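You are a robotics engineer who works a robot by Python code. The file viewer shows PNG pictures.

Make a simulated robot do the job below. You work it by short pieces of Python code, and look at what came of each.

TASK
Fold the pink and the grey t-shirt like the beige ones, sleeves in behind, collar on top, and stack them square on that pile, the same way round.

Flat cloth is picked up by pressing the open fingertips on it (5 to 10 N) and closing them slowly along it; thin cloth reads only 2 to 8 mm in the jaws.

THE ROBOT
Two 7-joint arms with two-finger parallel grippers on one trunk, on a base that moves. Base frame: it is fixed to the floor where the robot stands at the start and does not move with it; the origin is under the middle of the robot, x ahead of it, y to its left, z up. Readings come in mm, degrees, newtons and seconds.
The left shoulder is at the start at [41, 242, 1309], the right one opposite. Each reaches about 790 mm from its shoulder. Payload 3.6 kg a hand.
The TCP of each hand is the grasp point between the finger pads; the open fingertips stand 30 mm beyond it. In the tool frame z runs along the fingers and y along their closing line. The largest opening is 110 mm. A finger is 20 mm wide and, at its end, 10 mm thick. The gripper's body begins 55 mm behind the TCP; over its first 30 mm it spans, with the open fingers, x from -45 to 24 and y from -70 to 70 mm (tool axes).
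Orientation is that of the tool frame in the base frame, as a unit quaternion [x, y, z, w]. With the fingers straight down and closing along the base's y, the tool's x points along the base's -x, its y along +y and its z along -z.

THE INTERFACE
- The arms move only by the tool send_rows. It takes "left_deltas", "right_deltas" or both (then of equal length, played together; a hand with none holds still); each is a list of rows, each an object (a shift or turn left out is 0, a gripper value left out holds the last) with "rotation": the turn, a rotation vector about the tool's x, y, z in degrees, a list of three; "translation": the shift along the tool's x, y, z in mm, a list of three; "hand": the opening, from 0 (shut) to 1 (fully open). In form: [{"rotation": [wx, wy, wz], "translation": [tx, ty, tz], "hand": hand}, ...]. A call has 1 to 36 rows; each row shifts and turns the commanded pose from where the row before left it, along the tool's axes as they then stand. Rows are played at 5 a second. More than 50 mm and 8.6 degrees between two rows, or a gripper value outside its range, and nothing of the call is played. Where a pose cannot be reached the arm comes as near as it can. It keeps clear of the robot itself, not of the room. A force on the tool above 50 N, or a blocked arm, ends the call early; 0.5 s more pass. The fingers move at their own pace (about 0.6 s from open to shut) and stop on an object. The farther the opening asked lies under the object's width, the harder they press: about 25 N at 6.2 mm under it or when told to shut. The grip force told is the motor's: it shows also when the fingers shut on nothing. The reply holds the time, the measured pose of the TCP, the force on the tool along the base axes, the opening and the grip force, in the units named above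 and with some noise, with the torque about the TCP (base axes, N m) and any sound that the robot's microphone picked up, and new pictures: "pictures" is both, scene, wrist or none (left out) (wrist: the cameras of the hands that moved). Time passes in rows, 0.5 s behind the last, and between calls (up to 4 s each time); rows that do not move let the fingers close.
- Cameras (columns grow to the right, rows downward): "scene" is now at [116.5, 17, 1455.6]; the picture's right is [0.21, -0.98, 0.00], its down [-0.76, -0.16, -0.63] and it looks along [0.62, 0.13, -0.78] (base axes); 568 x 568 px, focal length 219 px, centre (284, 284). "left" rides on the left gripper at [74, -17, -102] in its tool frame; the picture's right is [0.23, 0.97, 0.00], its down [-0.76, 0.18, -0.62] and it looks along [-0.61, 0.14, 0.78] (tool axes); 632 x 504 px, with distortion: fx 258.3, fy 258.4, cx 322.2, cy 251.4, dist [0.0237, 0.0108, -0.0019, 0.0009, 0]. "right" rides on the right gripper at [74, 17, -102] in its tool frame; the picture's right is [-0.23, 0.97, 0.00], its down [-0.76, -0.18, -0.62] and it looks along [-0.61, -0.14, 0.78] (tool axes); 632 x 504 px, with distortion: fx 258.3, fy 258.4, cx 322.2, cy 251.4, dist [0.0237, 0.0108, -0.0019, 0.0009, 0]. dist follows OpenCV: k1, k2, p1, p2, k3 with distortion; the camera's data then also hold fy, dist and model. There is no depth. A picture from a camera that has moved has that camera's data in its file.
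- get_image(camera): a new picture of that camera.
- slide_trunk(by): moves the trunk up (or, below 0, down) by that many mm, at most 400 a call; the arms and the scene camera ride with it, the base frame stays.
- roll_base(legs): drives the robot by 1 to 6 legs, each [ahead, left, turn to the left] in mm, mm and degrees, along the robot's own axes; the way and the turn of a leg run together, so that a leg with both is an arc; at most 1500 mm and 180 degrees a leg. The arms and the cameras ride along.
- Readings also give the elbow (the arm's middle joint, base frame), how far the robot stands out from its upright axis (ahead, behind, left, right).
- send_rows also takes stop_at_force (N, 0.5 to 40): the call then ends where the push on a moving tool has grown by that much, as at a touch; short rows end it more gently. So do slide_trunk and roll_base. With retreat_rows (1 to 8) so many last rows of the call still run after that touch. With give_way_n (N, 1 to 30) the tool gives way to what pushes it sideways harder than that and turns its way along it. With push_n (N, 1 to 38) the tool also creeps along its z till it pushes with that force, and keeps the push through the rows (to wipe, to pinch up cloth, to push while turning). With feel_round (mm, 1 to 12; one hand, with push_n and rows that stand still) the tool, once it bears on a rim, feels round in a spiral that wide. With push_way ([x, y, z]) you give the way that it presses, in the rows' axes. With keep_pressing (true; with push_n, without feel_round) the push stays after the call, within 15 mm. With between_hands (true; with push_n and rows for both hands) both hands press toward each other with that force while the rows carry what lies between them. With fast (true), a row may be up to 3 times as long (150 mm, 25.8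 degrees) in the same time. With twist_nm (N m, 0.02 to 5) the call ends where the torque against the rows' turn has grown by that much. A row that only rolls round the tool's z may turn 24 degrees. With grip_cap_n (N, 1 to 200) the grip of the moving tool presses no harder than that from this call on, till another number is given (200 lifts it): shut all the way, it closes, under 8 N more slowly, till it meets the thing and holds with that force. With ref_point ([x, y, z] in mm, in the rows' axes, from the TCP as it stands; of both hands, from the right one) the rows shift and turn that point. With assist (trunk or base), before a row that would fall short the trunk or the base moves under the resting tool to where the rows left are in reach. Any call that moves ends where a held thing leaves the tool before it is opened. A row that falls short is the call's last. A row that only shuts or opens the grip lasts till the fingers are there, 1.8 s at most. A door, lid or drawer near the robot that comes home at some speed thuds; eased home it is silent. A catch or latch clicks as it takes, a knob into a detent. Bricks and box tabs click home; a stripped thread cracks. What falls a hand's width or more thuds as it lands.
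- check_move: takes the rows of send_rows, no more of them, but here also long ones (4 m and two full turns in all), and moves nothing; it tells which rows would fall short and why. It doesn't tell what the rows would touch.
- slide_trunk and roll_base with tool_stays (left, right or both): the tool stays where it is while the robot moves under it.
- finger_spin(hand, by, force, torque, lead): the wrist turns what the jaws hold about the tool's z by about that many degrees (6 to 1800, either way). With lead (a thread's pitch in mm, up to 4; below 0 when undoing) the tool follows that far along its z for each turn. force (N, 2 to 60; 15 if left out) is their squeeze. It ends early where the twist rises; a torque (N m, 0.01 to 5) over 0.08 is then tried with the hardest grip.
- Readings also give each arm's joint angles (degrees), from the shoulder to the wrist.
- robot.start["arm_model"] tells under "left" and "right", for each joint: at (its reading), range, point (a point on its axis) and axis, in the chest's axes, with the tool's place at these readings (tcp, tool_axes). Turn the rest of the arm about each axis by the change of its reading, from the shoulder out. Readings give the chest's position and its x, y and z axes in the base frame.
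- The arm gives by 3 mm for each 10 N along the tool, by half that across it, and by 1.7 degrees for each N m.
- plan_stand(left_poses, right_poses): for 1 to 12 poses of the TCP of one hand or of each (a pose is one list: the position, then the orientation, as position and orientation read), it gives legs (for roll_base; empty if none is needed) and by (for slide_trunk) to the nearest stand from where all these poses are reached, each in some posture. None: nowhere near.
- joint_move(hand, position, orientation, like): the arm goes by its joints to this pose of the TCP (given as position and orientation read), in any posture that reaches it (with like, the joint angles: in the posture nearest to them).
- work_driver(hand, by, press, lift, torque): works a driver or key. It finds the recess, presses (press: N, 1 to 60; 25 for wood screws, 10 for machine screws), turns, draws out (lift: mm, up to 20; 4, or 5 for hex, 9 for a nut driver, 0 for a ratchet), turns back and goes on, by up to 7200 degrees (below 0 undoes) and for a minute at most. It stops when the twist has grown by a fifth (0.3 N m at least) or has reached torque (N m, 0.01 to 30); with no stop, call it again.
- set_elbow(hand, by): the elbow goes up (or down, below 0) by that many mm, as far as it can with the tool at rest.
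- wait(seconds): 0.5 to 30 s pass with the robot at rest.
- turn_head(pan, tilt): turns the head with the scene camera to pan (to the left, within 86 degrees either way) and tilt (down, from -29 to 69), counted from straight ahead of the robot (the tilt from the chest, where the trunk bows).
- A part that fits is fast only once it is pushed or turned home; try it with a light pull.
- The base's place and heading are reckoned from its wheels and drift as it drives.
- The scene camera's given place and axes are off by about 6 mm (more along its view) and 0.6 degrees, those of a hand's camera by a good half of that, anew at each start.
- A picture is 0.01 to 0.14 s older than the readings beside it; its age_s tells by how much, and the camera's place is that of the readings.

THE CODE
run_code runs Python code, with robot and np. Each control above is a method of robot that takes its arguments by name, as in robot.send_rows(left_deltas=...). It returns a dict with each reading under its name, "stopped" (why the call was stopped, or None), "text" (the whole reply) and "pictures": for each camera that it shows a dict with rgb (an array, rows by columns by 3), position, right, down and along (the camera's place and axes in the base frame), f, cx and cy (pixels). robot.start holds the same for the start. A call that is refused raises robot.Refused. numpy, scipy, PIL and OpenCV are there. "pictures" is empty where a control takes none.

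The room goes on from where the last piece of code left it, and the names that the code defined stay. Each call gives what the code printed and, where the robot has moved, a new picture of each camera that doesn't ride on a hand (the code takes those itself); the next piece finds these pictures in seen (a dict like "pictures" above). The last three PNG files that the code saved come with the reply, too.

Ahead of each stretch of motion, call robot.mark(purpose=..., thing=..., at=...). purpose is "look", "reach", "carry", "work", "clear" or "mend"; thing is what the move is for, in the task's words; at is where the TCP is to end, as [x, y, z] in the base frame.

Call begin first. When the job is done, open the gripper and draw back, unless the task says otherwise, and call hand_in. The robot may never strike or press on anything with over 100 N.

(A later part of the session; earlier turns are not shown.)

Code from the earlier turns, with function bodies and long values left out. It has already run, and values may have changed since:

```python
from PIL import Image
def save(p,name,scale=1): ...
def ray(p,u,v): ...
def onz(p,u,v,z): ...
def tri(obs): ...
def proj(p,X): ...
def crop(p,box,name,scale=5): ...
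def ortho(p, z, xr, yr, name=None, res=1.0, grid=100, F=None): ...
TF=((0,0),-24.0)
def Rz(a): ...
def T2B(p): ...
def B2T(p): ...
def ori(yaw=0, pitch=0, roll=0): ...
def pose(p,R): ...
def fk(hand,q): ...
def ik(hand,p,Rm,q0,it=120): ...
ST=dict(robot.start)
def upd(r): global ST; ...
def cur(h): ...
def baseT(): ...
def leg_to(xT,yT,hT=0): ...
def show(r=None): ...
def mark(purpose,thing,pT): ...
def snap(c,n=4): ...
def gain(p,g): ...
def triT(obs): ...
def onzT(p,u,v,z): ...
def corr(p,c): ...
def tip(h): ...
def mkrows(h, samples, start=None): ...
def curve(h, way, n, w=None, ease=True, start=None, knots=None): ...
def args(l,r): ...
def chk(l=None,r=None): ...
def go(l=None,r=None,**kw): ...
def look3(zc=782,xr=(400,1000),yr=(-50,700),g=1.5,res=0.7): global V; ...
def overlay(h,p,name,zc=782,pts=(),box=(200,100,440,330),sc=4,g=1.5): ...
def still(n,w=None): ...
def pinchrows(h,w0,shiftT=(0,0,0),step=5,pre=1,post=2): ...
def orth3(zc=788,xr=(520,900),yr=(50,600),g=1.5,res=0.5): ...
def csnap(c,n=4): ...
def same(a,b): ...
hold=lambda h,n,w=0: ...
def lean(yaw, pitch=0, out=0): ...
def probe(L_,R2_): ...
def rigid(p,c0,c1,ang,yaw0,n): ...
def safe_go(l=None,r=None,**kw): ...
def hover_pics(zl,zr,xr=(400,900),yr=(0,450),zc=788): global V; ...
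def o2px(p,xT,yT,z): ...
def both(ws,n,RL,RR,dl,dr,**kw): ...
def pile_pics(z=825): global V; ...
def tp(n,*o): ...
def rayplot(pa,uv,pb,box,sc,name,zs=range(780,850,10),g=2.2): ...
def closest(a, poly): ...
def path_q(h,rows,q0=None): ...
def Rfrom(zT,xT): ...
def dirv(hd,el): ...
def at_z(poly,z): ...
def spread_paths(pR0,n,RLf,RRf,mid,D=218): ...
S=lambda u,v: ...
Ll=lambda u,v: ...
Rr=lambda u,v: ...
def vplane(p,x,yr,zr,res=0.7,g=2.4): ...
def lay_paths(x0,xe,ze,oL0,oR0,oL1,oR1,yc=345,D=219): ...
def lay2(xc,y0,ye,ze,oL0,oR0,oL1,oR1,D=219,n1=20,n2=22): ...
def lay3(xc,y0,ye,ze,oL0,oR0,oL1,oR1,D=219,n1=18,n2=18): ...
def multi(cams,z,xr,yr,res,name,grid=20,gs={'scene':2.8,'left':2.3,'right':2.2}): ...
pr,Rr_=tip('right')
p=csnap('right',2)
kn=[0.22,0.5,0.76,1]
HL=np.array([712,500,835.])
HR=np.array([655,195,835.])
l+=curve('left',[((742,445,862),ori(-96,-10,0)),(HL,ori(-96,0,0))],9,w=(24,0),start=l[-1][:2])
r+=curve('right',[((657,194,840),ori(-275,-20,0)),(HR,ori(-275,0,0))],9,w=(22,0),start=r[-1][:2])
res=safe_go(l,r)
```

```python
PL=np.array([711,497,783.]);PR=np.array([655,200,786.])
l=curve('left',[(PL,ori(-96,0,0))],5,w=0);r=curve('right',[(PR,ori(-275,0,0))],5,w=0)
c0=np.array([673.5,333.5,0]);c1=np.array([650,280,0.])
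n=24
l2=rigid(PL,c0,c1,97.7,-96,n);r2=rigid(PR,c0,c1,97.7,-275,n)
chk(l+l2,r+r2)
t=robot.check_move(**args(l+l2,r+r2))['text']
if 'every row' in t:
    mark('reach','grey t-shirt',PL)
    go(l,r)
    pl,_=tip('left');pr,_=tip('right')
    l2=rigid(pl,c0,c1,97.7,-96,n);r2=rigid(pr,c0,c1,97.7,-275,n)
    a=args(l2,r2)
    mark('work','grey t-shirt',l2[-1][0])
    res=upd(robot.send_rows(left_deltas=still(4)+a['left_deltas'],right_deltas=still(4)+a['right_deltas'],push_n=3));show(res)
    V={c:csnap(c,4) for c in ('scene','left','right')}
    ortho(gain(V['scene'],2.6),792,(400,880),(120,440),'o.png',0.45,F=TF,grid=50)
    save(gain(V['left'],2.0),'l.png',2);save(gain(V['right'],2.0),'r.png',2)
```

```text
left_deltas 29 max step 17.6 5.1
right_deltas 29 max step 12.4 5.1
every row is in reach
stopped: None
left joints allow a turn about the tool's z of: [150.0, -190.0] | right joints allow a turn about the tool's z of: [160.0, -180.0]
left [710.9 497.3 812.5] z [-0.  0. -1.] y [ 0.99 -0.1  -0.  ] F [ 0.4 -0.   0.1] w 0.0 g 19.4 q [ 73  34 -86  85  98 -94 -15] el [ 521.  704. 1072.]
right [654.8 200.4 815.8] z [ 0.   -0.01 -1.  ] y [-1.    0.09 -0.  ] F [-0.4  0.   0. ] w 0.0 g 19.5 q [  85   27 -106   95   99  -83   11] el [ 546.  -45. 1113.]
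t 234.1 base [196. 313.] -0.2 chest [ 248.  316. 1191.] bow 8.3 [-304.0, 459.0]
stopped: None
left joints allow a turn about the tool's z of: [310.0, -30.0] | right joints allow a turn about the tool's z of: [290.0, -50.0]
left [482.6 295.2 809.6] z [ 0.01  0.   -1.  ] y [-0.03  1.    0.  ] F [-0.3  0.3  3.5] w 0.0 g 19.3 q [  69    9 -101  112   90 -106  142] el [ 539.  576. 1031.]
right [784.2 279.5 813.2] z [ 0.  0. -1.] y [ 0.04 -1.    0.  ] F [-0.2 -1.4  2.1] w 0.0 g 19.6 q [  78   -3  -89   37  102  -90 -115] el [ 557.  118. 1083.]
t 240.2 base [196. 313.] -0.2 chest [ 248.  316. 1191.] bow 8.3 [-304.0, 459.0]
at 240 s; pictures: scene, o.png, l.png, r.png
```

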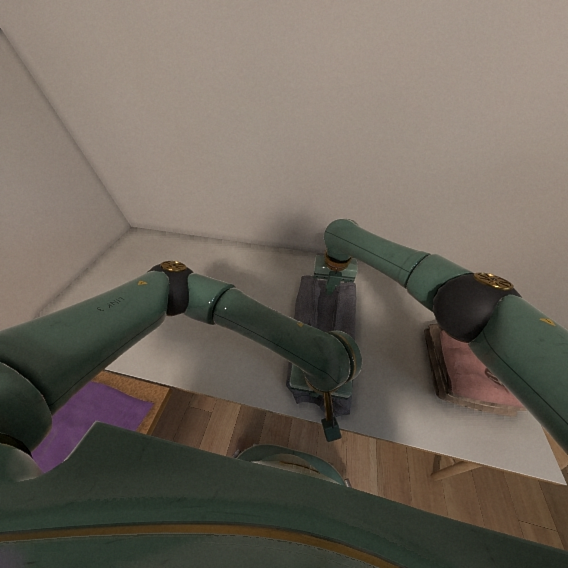

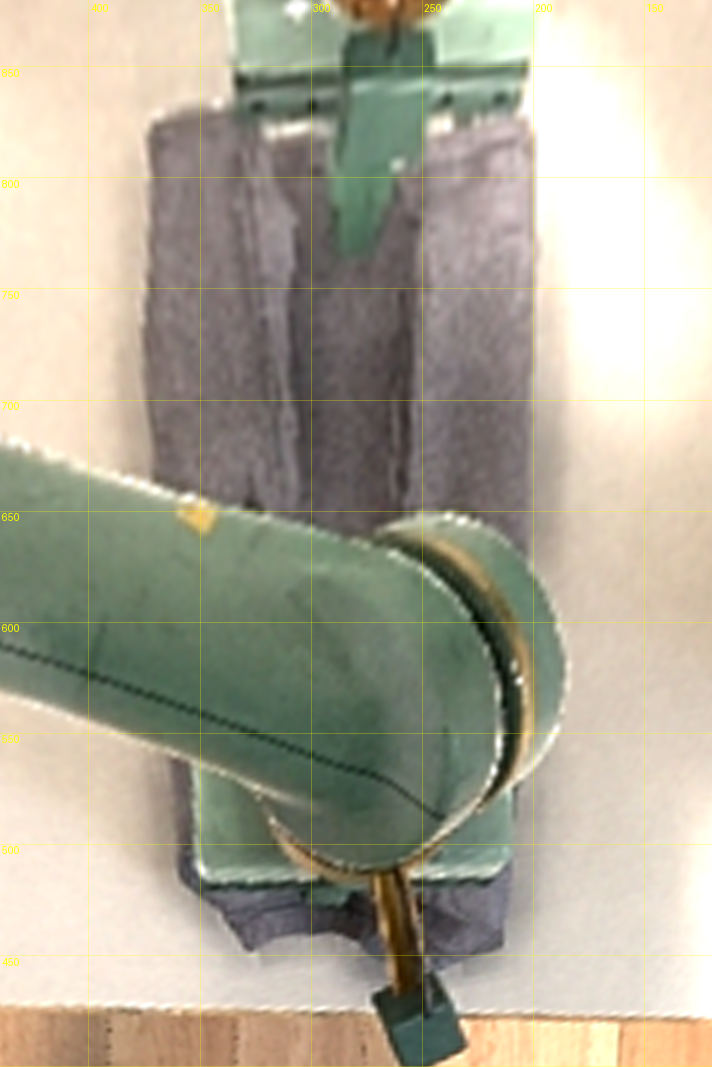

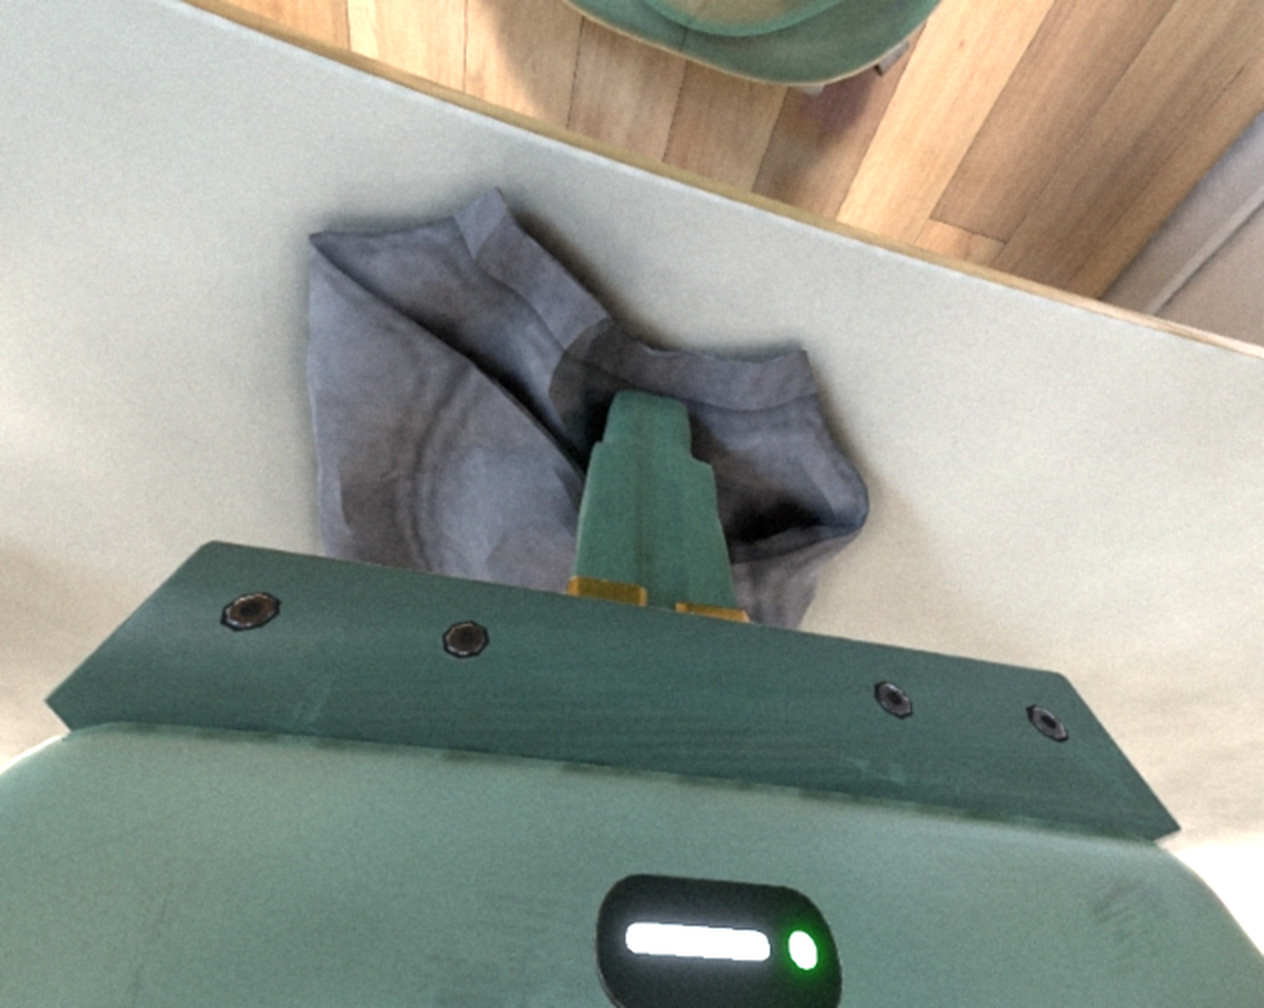

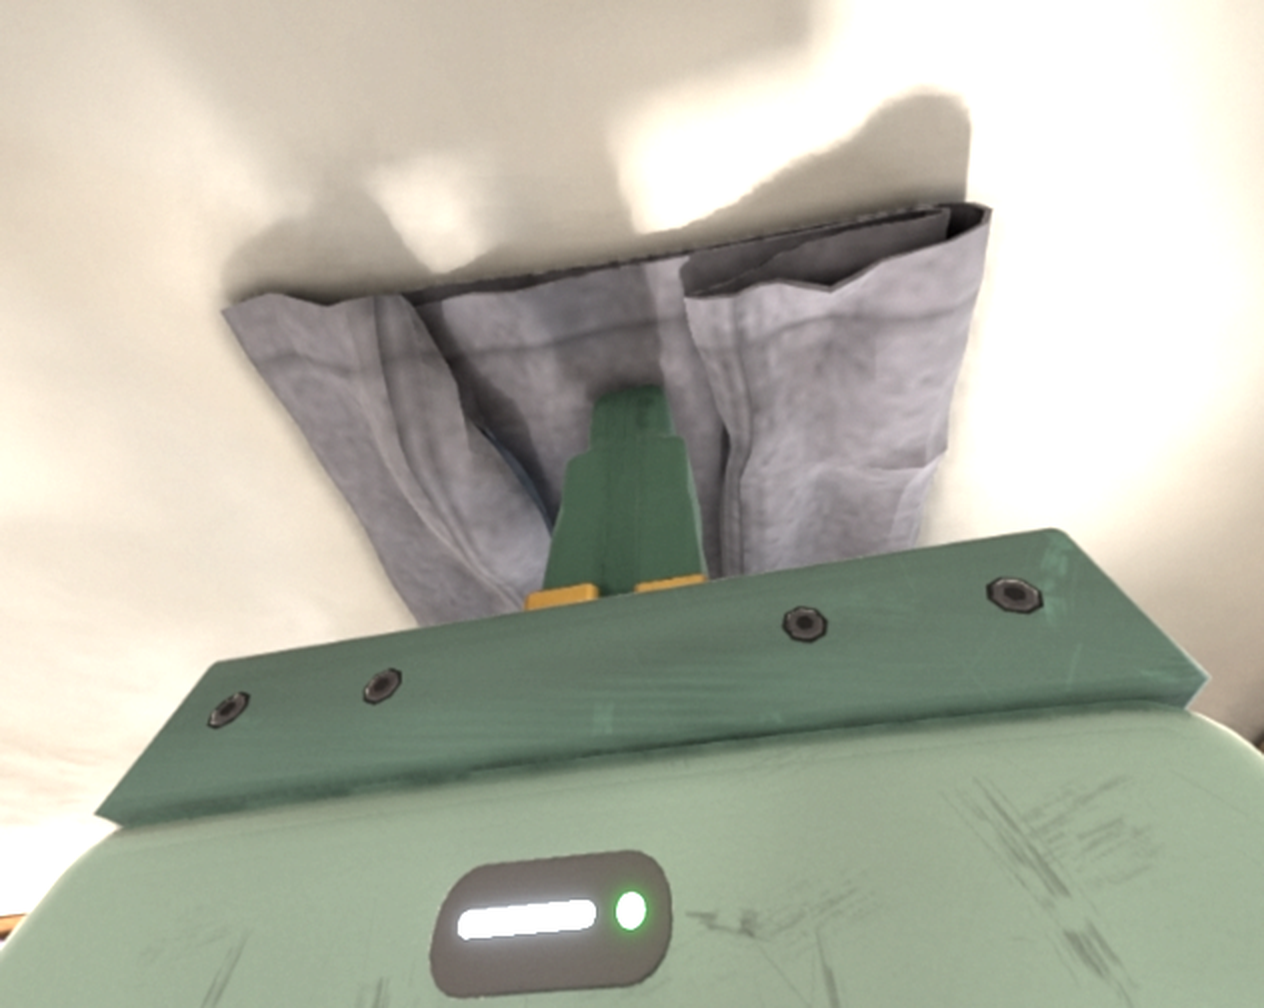

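```python
multi(('left',),787,(420,580),(190,390),0.2,'a.png',grid=20)
multi(('right',),790,(720,860),(180,390),0.22,'b.png',grid=20)
print(B2T(V['left']['position']),B2T(V['right']['position']))
```

```text
[410.89331812 276.02152847 905.88548954] [854.38747954 265.25649716 911.85216961]
at 240 s; pictures: a.png, b.png
```

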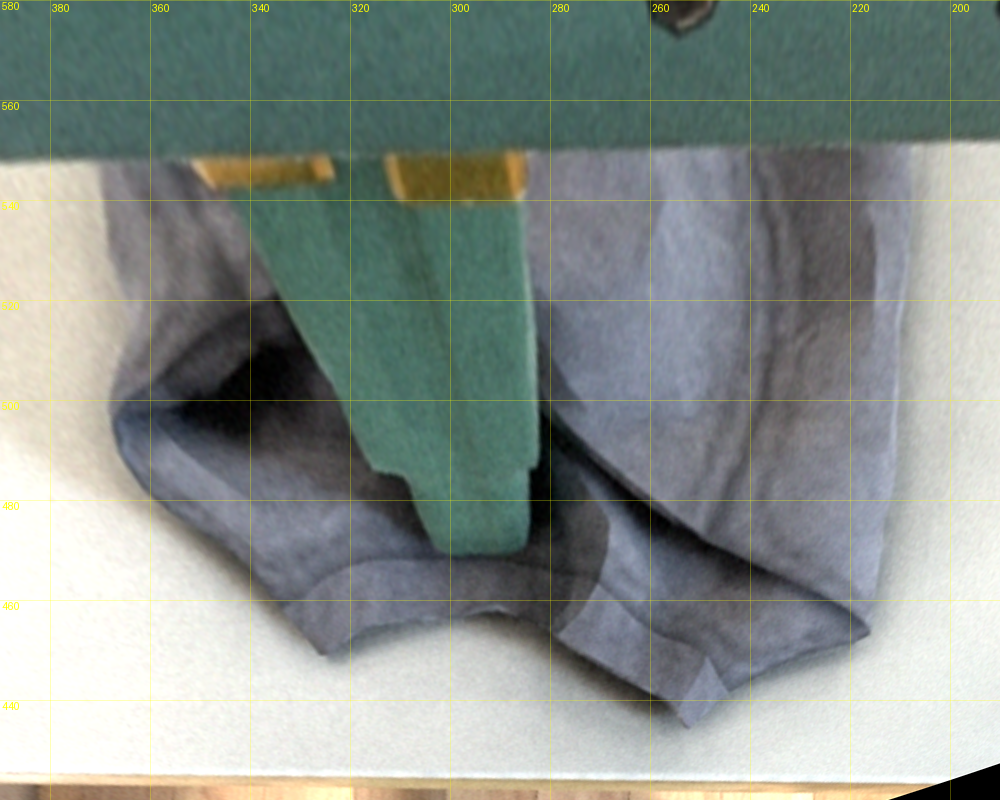

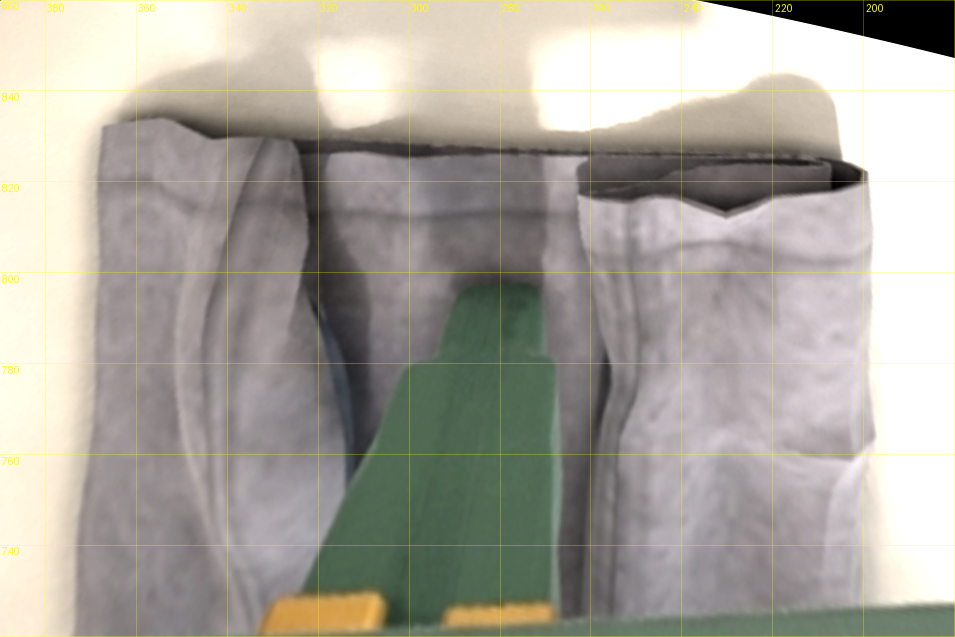

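```python
pl,Rl=tip('left');pr,Rr_=tip('right')
HL=np.array([485,346,822.]);HR=np.array([464,229,822.])
for ro in (4,7,10):
    l=curve('left',[(pl+[0,3,25],Rl),((486,335,845),ori(-55,3,-ro/2)),(HL,ori(-102,5,-ro))],18,w=None,knots=[0.17,0.6,1])
    r=curve('right',[(pr+[-3,0,30],Rr_),((640,225,872),ori(-228,5,ro/2)),((490,222,850),ori(-268,5,ro)),(HR,ori(-275,5,ro))],18,w=None,knots=[0.14,0.5,0.83,1])
    l=[(a,b,float(np.clip((i-3)/9,0,1)*46)) for i,(a,b,_) in enumerate(l)];r=[(a,b,float(np.clip((i-3)/9,0,1)*42)) for i,(a,b,_) in enumerate(r)]
    # also test the pinch poses
    ext=lambda x,d:[(x[-1][0]+[0,0,-20],x[-1][1],None),(x[-1][0]+[0,0,-40],x[-1][1],None),(x[-1][0]+[d,0,-40],x[-1][1],None)]
    t=robot.check_move(**args(l+ext(l,21),r+ext(r,19)))['text'];print(ro,t[:300])
    if 'every row' in t: break
chk(l,r)
if 'every row' in t:
    mark('reach','grey t-shirt',HL)
    res=safe_go(l,r)
    if res:
        V={c:csnap(c,4) for c in ('scene','left','right')}
        ortho(gain(V['scene'],2.6),792,(400,880),(120,440),'o.png',0.45,F=TF,grid=50)
        overlay('left',V['left'],'left.png',784,box=(150,60,520,330),sc=3,g=2.2);overlay('right',V['right'],'right.png',784,box=(110,60,480,330),sc=3,g=2.2)
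```

```text
4 every row is in reach
left_deltas 18 max step 10.9 9.3
right_deltas 18 max step 39.4 10.0
every row is in reach
too long left_deltas 10.899824589736909 9.324716171892804
at 240 s; pictures: scene
```

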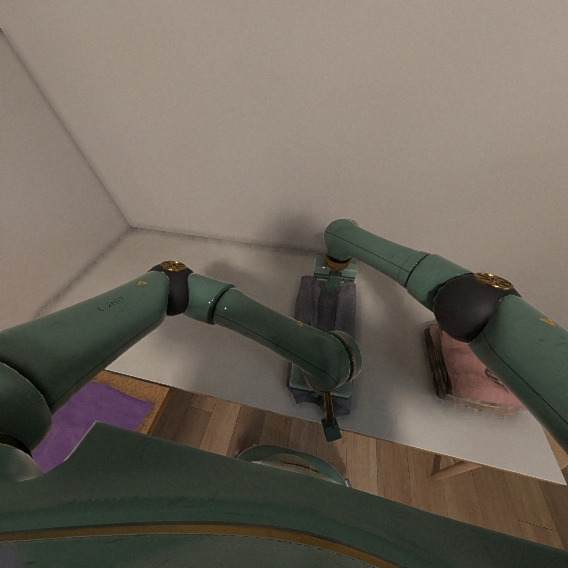

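```python
ro=5
l=curve('left',[(pl+[0,3,25],Rl),((486,335,845),ori(-52,3,-ro/2)),(HL,ori(-102,5,-ro))],21,w=None,knots=[0.15,0.58,1])
r=curve('right',[(pr+[-3,0,30],Rr_),((640,225,872),ori(-223,5,ro/2)),((490,222,850),ori(-263,5,ro)),(HR,ori(-275,5,ro))],21,w=None,knots=[0.14,0.5,0.83,1])
l=[(a,b,float(np.clip((i-3)/10,0,1)*46)) for i,(a,b,_) in enumerate(l)];r=[(a,b,float(np.clip((i-3)/10,0,1)*42)) for i,(a,b,_) in enumerate(r)]
mark('reach','grey t-shirt',HL)
res=safe_go(l,r)
if res:
    V={c:csnap(c,4) for c in ('scene','left','right')}
    ortho(gain(V['scene'],2.6),792,(400,880),(120,440),'o.png',0.45,F=TF,grid=50)
    overlay('left',V['left'],'left.png',784,box=(150,60,520,330),sc=3,g=2.2);overlay('right',V['right'],'right.png',784,box=(110,60,480,330),sc=3,g=2.2)
```

```text
stopped: None
left joints allow a turn about the tool's z of: [210.0, -130.0] | right joints allow a turn about the tool's z of: [80.0, -250.0]
left [482.8 348.2 850.8] z [ 0.08 -0.09 -0.99] y [ 0.97 -0.21  0.1 ] F [0.1 0.1 0.2] w 46.1 g 0.1 q [  68   23  -96  129   87 -110   40] el [ 528.  649. 1036.]
right [461.8 224.5 850.5] z [ 0.09  0.09 -0.99] y [-0.99  0.08 -0.08] F [-0.3 -0.5  0.3] w 42.1 g 0.0 q [  80   31 -111  138   79  -96   57] el [ 530.  -64. 1091.]
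t 244.9 base [196. 313.] -0.2 chest [ 248.  316. 1191.] bow 8.3 [-304.0, 459.0]
at 245 s; pictures: scene, o.png, left.png, right.png
```

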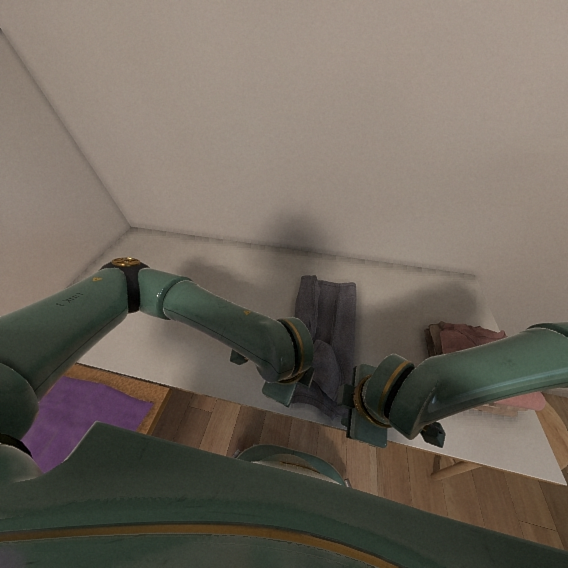

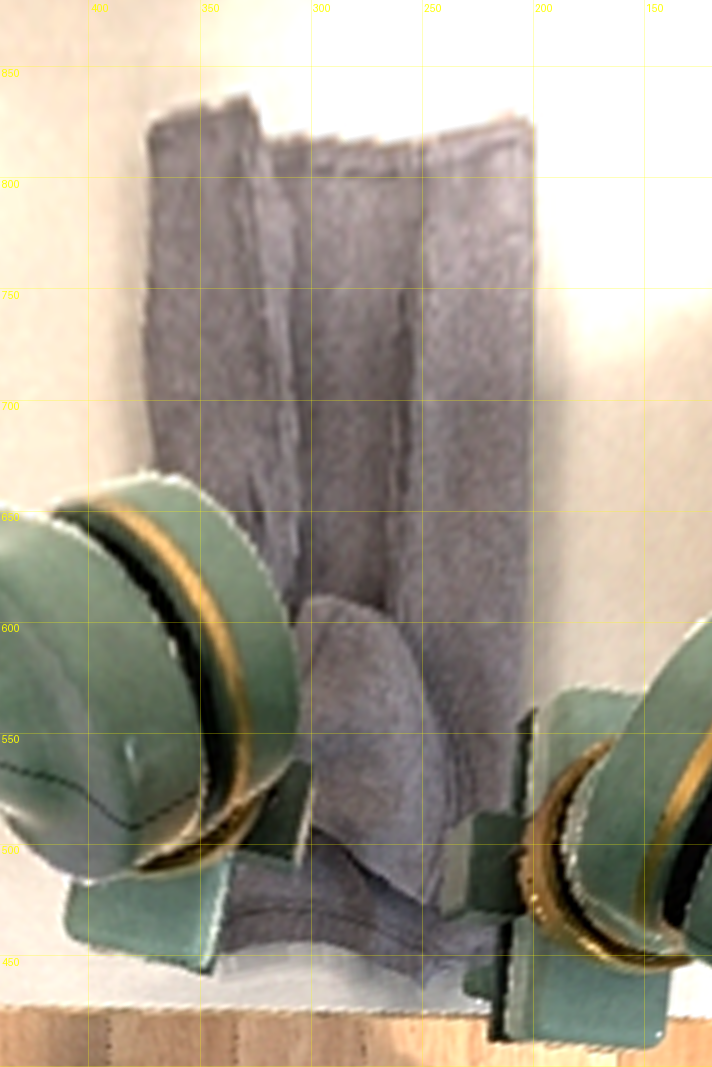

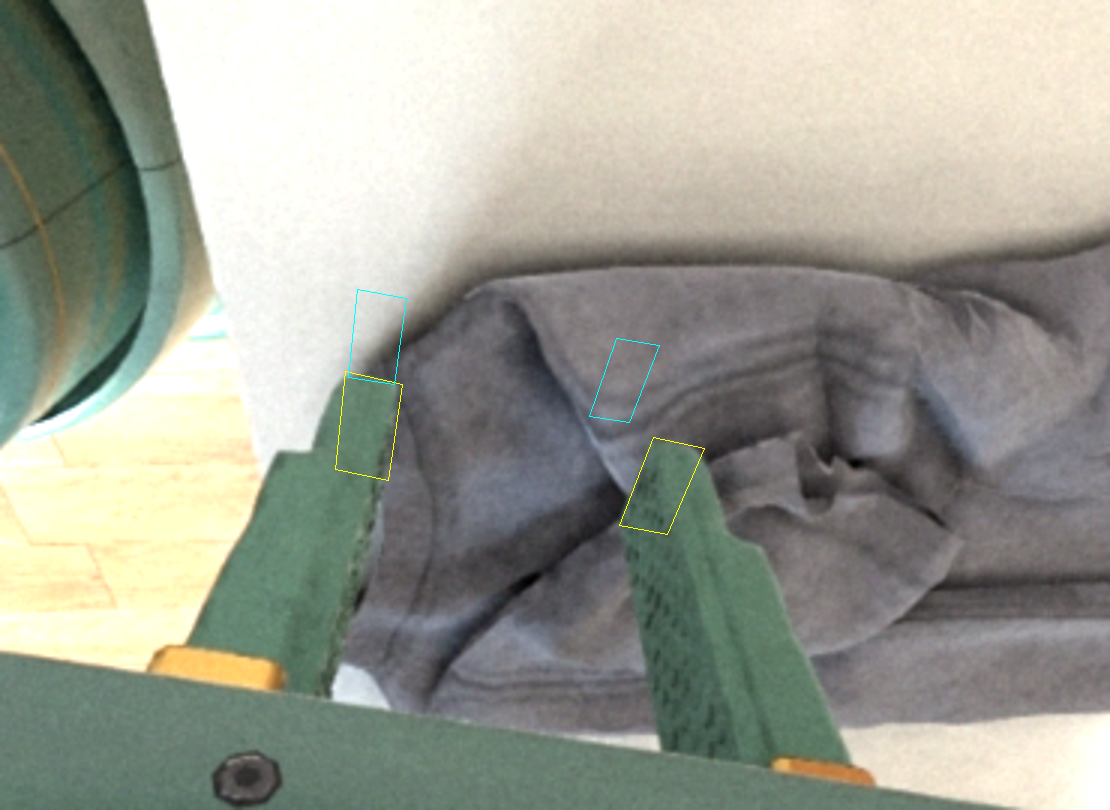

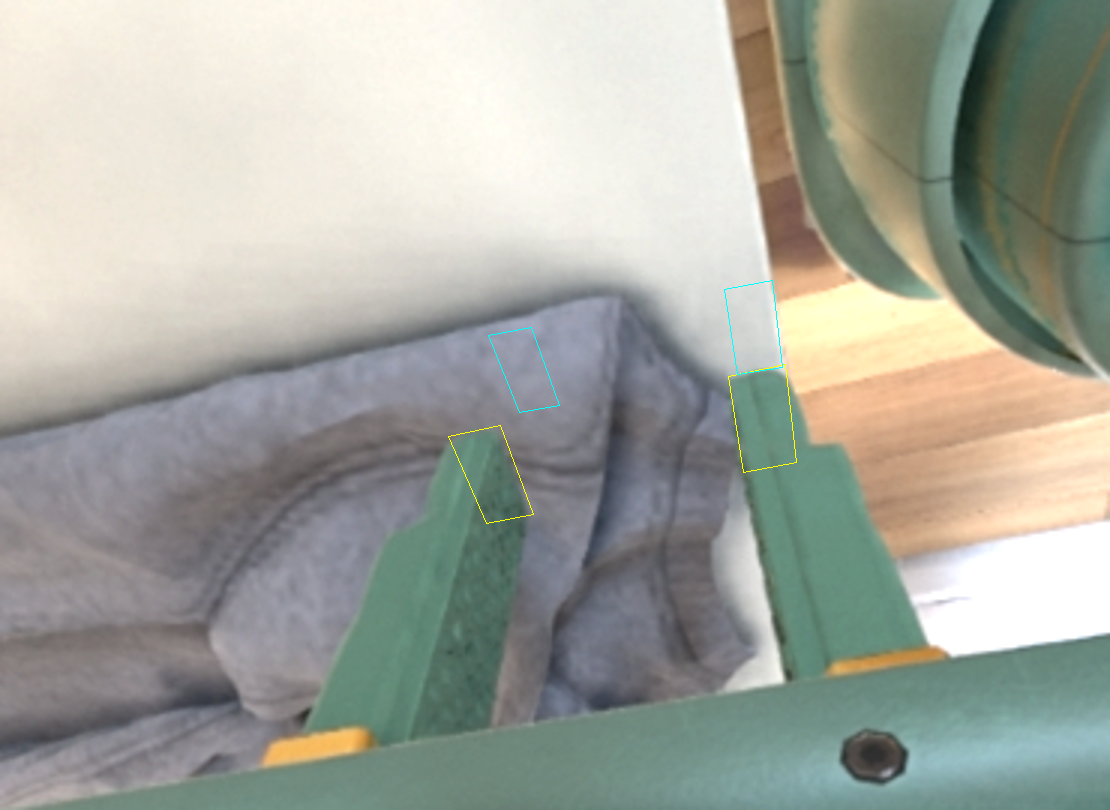

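```python
pl,Rl=tip('left');pr,Rr_=tip('right')
l=curve('left',[((488,345,806),Rl),((488,345,788),Rl)],5,w=46,knots=[0.5,1]);r=curve('right',[((470,230,806),Rr_),((471,230,791),Rr_)],5,w=36,knots=[0.5,1])
mark('reach','grey t-shirt',l[-1][0])
go(l,r)
V={c:csnap(c,2) for c in ('left','right')}
overlay('left',V['left'],'l0.png',782,box=(190,110,450,330),sc=3,g=2.2);overlay('right',V['right'],'r0.png',784,box=(190,110,450,330),sc=3,g=2.2)
Image.fromarray(np.hstack([np.array(Image.open(n).convert('RGB')) for n in ('l0.png','r0.png')])).save('pre.png')
a,b=same(pinchrows('left',46,(20,-4,0),step=6,pre=5,post=4),pinchrows('right',36,(16,-1,0),step=6,pre=6,post=4))
res=upd(robot.send_rows(left_deltas=a,right_deltas=b,push_n=7));show(res)
print(tip('left')[0],tip('right')[0])
V={c:csnap(c,3) for c in ('scene','left','right')}
crop(gain(V['left'],2.2),(170,70,470,310),'left.png',4);crop(gain(V['right'],2.2),(170,70,470,310),'right.png',4)
```

```text
stopped: None
left joints allow a turn about the tool's z of: [210.0, -140.0] | right joints allow a turn about the tool's z of: [120.0, -240.0]
left [485.4 348.  817.2] z [ 0.08 -0.09 -0.99] y [ 0.97 -0.21  0.1 ] F [ 0.5  0.  -0.2] w 46.1 g 0.0 q [  64   23  -97  124   80 -106   35] el [ 513.  651. 1016.]
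right [468.2 227.7 820.8] z [ 0.09  0.09 -0.99] y [-0.99  0.08 -0.08] F [ 0.2 -0.4 -0.3] w 36.0 g 0.1 q [  76   30 -112  133   74  -93   53] el [ 524.  -62. 1073.]
t 246.3 base [196. 313.] -0.2 chest [ 248.  316. 1191.] bow 8.3 [-304.0, 459.0]
stopped: None
left joints allow a turn about the tool's z of: [210.0, -170.0] | right joints allow a turn about the tool's z of: [130.0, -240.0]
left [504.9 343.4 811.1] z [ 0.09 -0.09 -0.99] y [ 0.97 -0.2   0.1 ] F [-1.8  0.3  6.5] w 5.8 g 17.8 q [  64   22  -96  120   80 -104   31] el [ 515.  648. 1017.]
right [484.1 227.3 813.9] z [ 0.08  0.09 -0.99] y [-0.99  0.08 -0.07] F [-1.6  0.3  6.4] w 6.5 g 6.0 q [  76   31 -111  130   74  -90   48] el [ 522.  -65. 1073.]
t 249.7 base [196. 313.] -0.2 chest [ 247.  316. 1191.] bow 8.2 [-304.0, 459.0]
[507.52045499 340.82348432 781.33272623] [486.51045452 230.1768267  784.13268994]
at 250 s; pictures: scene, pre.png, left.png, right.png
```

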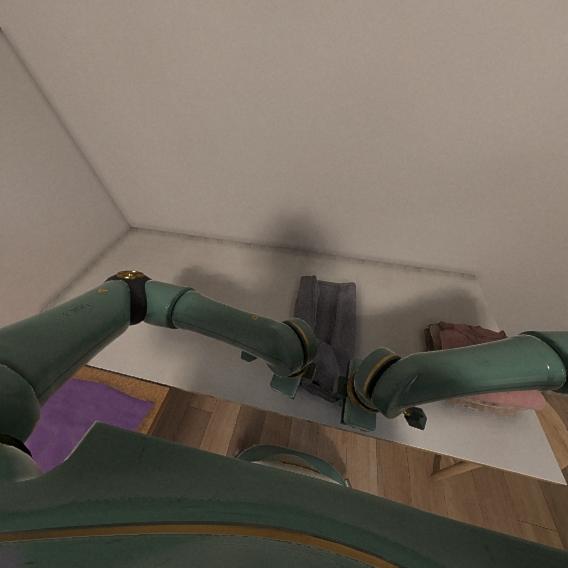

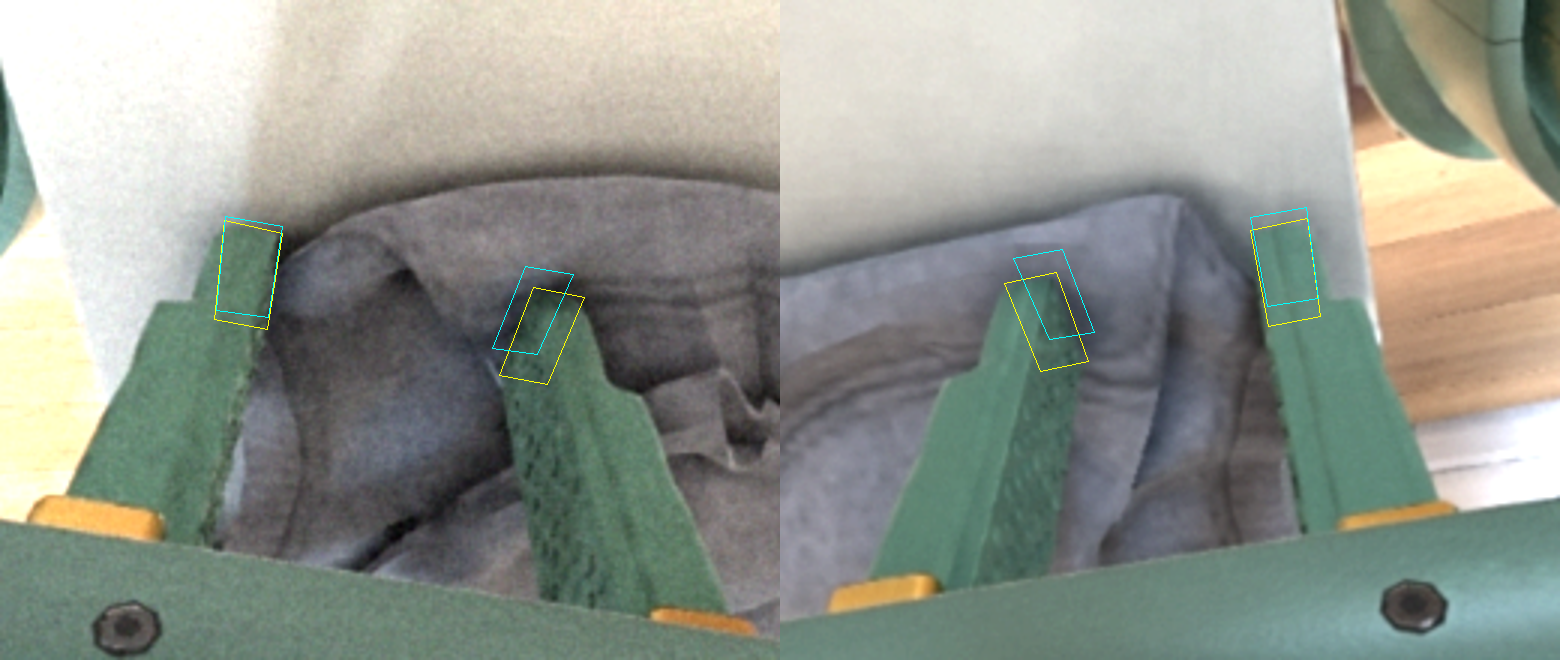

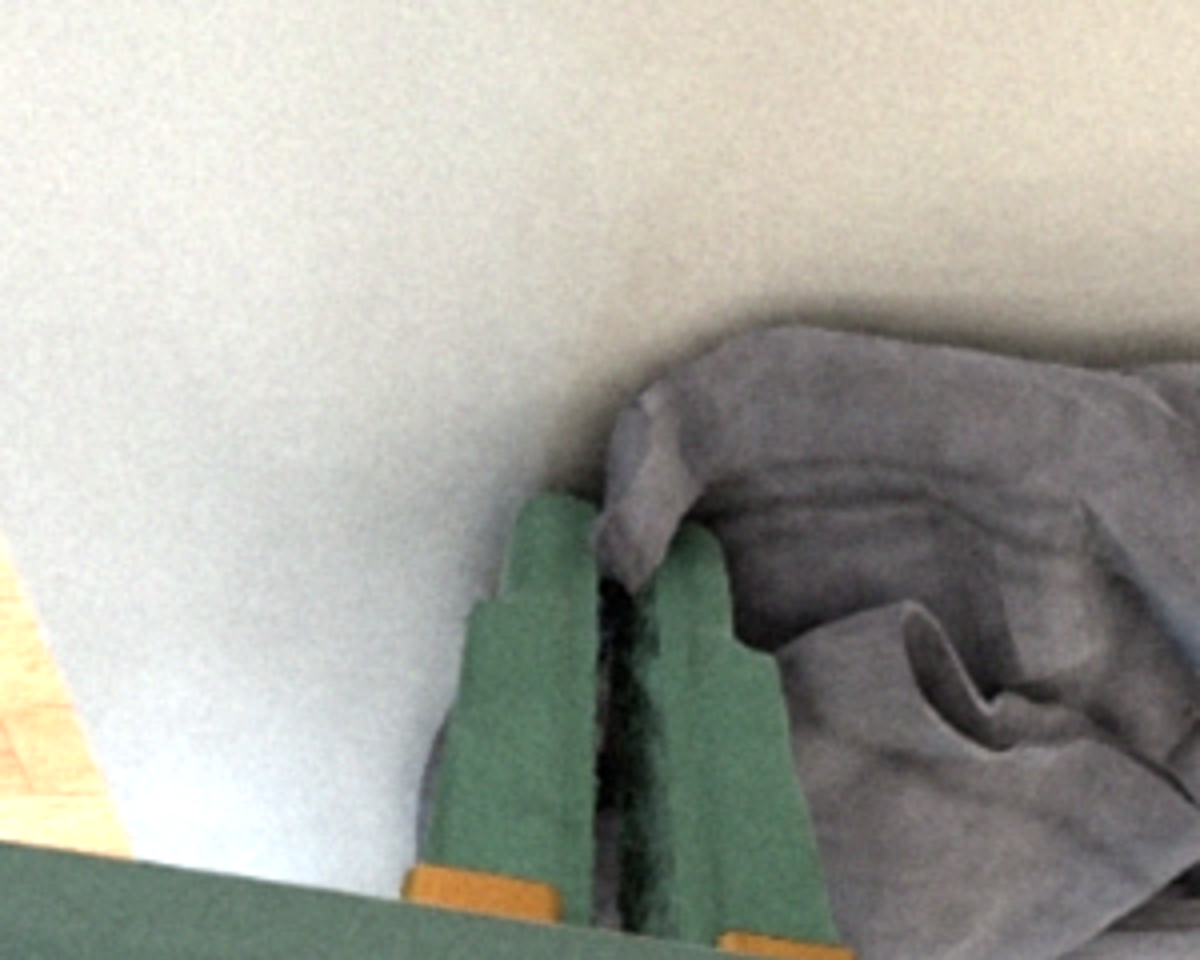

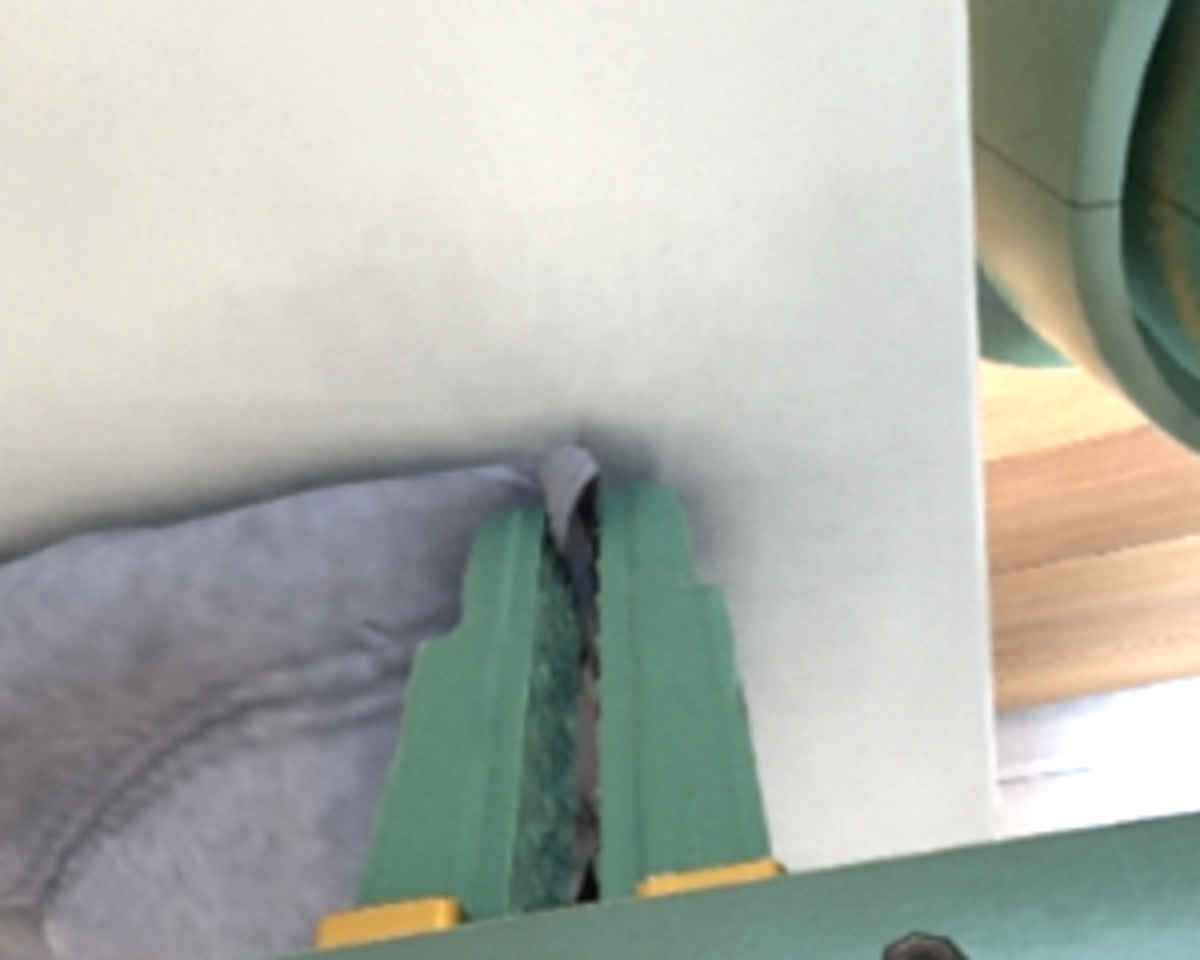

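```python
mark('work','grey t-shirt',(478,226,938))
res=upd(robot.send_rows(right_deltas=[{'translation':[0,0,-3.0],'hand':12/110.},{'hand':0.0},{'hand':0.0}]));show(res)
pl,Rl=tip('left');pr,Rr_=tip('right')
for xx,pp in ((478,0),(486,-3),(495,-5)):
    l=curve('left',[((497,342,830),ori(-98,3,-5)),((xx+3,345,890),ori(-93,pp,-5)),((xx,346,938),ori(-90,pp-4,-5))],13,w=0,knots=[0.33,0.68,1])
    r=curve('right',[((484,229,830),ori(-273,3,5)),((xx+1,227,890),ori(-271,pp,5)),((xx,226,938),ori(-270,pp-4,5))],13,w=0,knots=[0.33,0.68,1])
    t=robot.check_move(**args(l,r))['text'];print(xx,t[:200])
    if 'every row' in t: break
if ST['right_finger_force']>10:
    res=safe_go(l,r)
    V={c:csnap(c,4) for c in ('scene','left','right')}
    ortho(gain(V['scene'],2.6),788,(400,880),(120,440),'o.png',0.45,F=TF,grid=50)
    save(gain(V['left'],2.0),'l.png',2);save(gain(V['right'],2.0),'r.png',2)
```

```text
stopped: None
right joints allow a turn about the tool's z of: [130.0, -240.0]
left [505.1 343.3 811.1] z [ 0.09 -0.09 -0.99] y [ 0.97 -0.2   0.1 ] F [-1.7  0.2  6.7] w 5.8 g 17.6 q [  64   22  -96  120   80 -104   31] el [ 515.  648. 1017.]
right [484.6 226.5 814.9] z [ 0.08  0.09 -0.99] y [-0.99  0.08 -0.07] F [-0.8 -0.5  2.5] w 3.6 g 24.9 q [  76   31 -111  130   75  -90   48] el [ 521.  -67. 1074.]
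t 250.6 base [196. 313.] -0.2 chest [ 248.  316. 1191.] bow 8.3 [-304.0, 459.0]
478 every row is in reach
stopped: None
left joints allow a turn about the tool's z of: [250.0, -60.0] | right joints allow a turn about the tool's z of: [140.0, -250.0]
left [482.4 349.  966. ] z [-0.07 -0.08 -0.99] y [ 1.   -0.01 -0.07] F [ 0.  -0.3 -0.7] w 5.4 g 16.9 q [  88   22  -88  132  118 -108   54] el [ 565.  646. 1135.]
right [480.1 224.4 967.1] z [-0.07  0.09 -0.99] y [-1.    0.    0.07] F [-0.4  0.1  0. ] w 3.6 g 24.9 q [100  33 -99 139 114 -92  43] el [ 541.  -75. 1192.]
t 253.8 base [196. 313.] -0.2 chest [ 248.  316. 1191.] bow 8.3 [-304.0, 459.0]
at 254 s; pictures: scene, o.png, l.png, r.png
```

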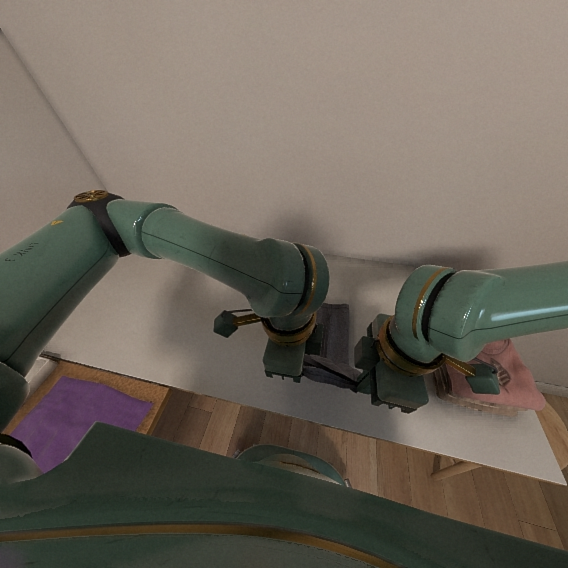

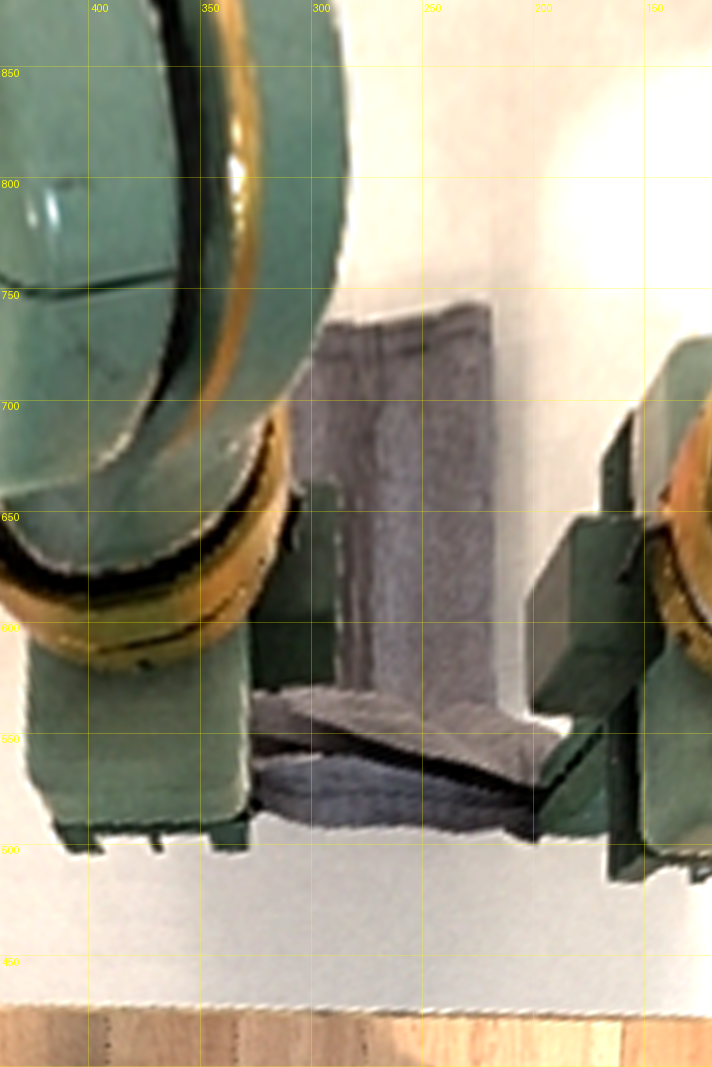

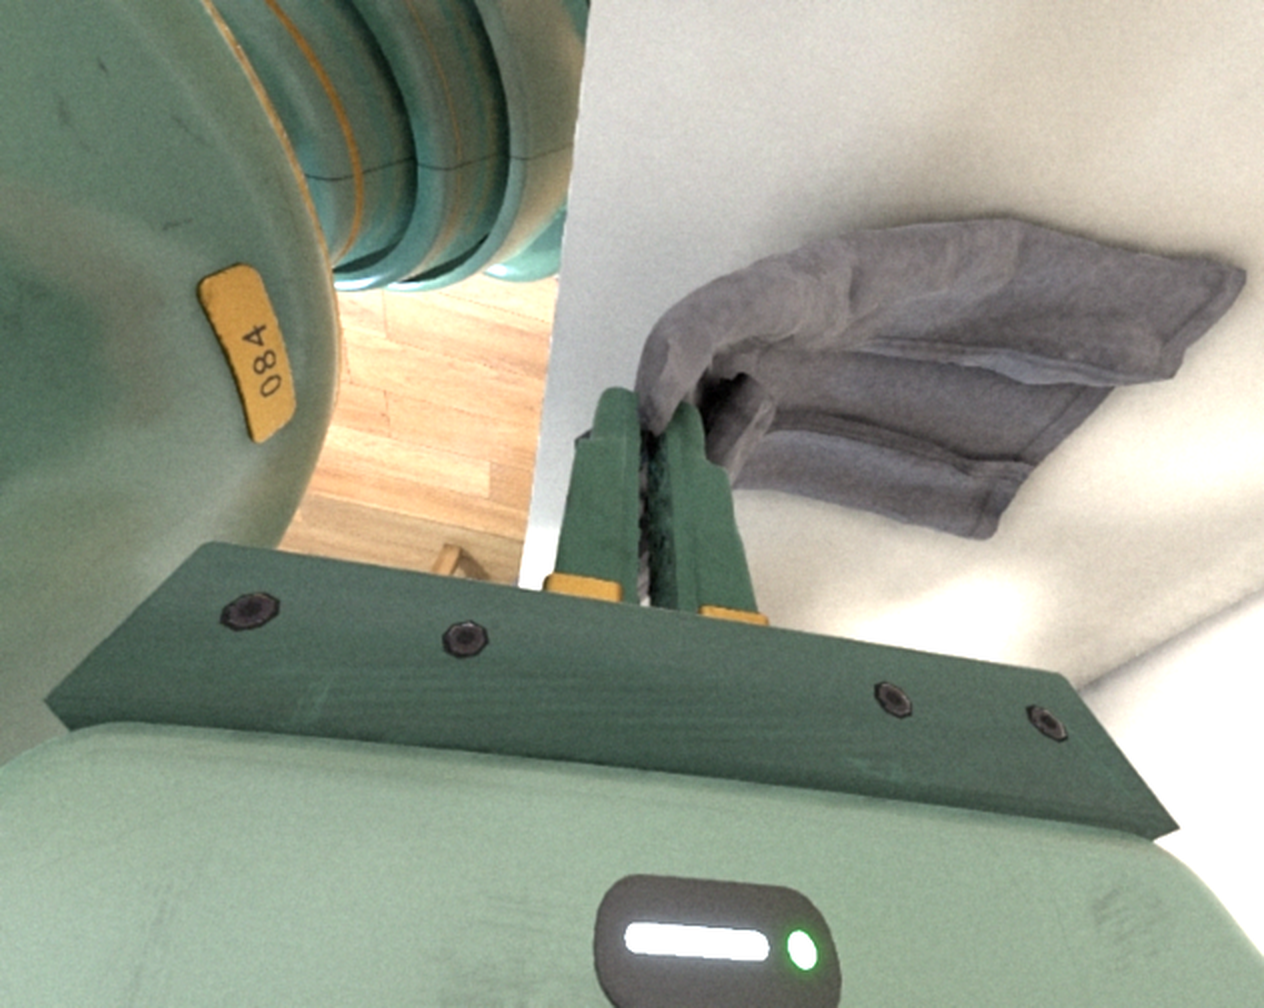

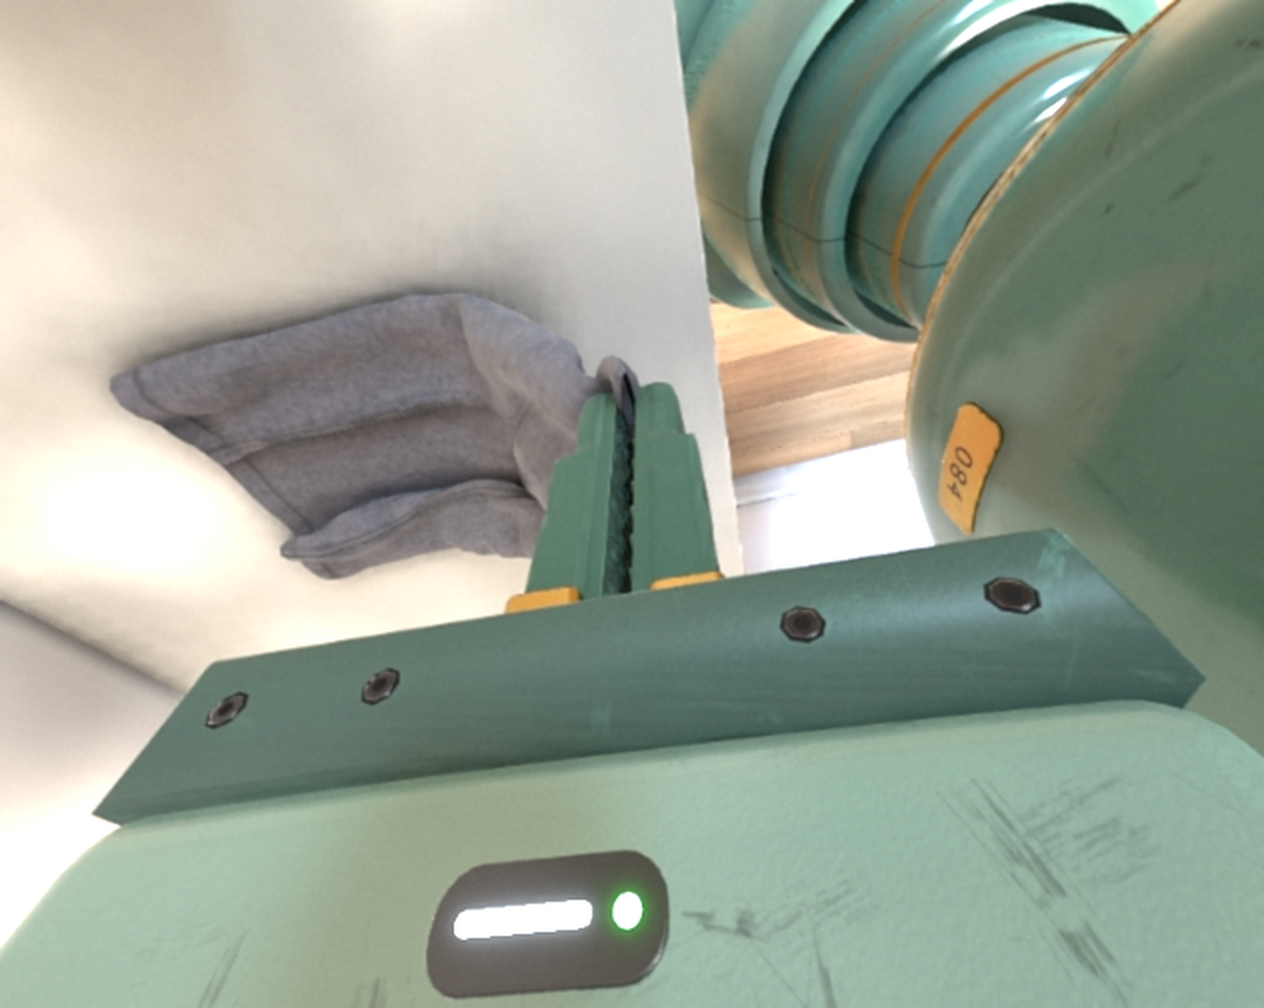

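```python
multi(('left','right'),788,(480,780),(180,420),0.33,'a.png',grid=20)
crop(gain(V['scene'],3.0),(280,330,390,410),'c.png',10)
print(tip('left')[0],tip('right')[0])
```

```text
[480.21704458 346.43286379 936.1844092 ] [478.09947037 227.05866757 937.28629477]
at 254 s; pictures: a.png, c.png
```

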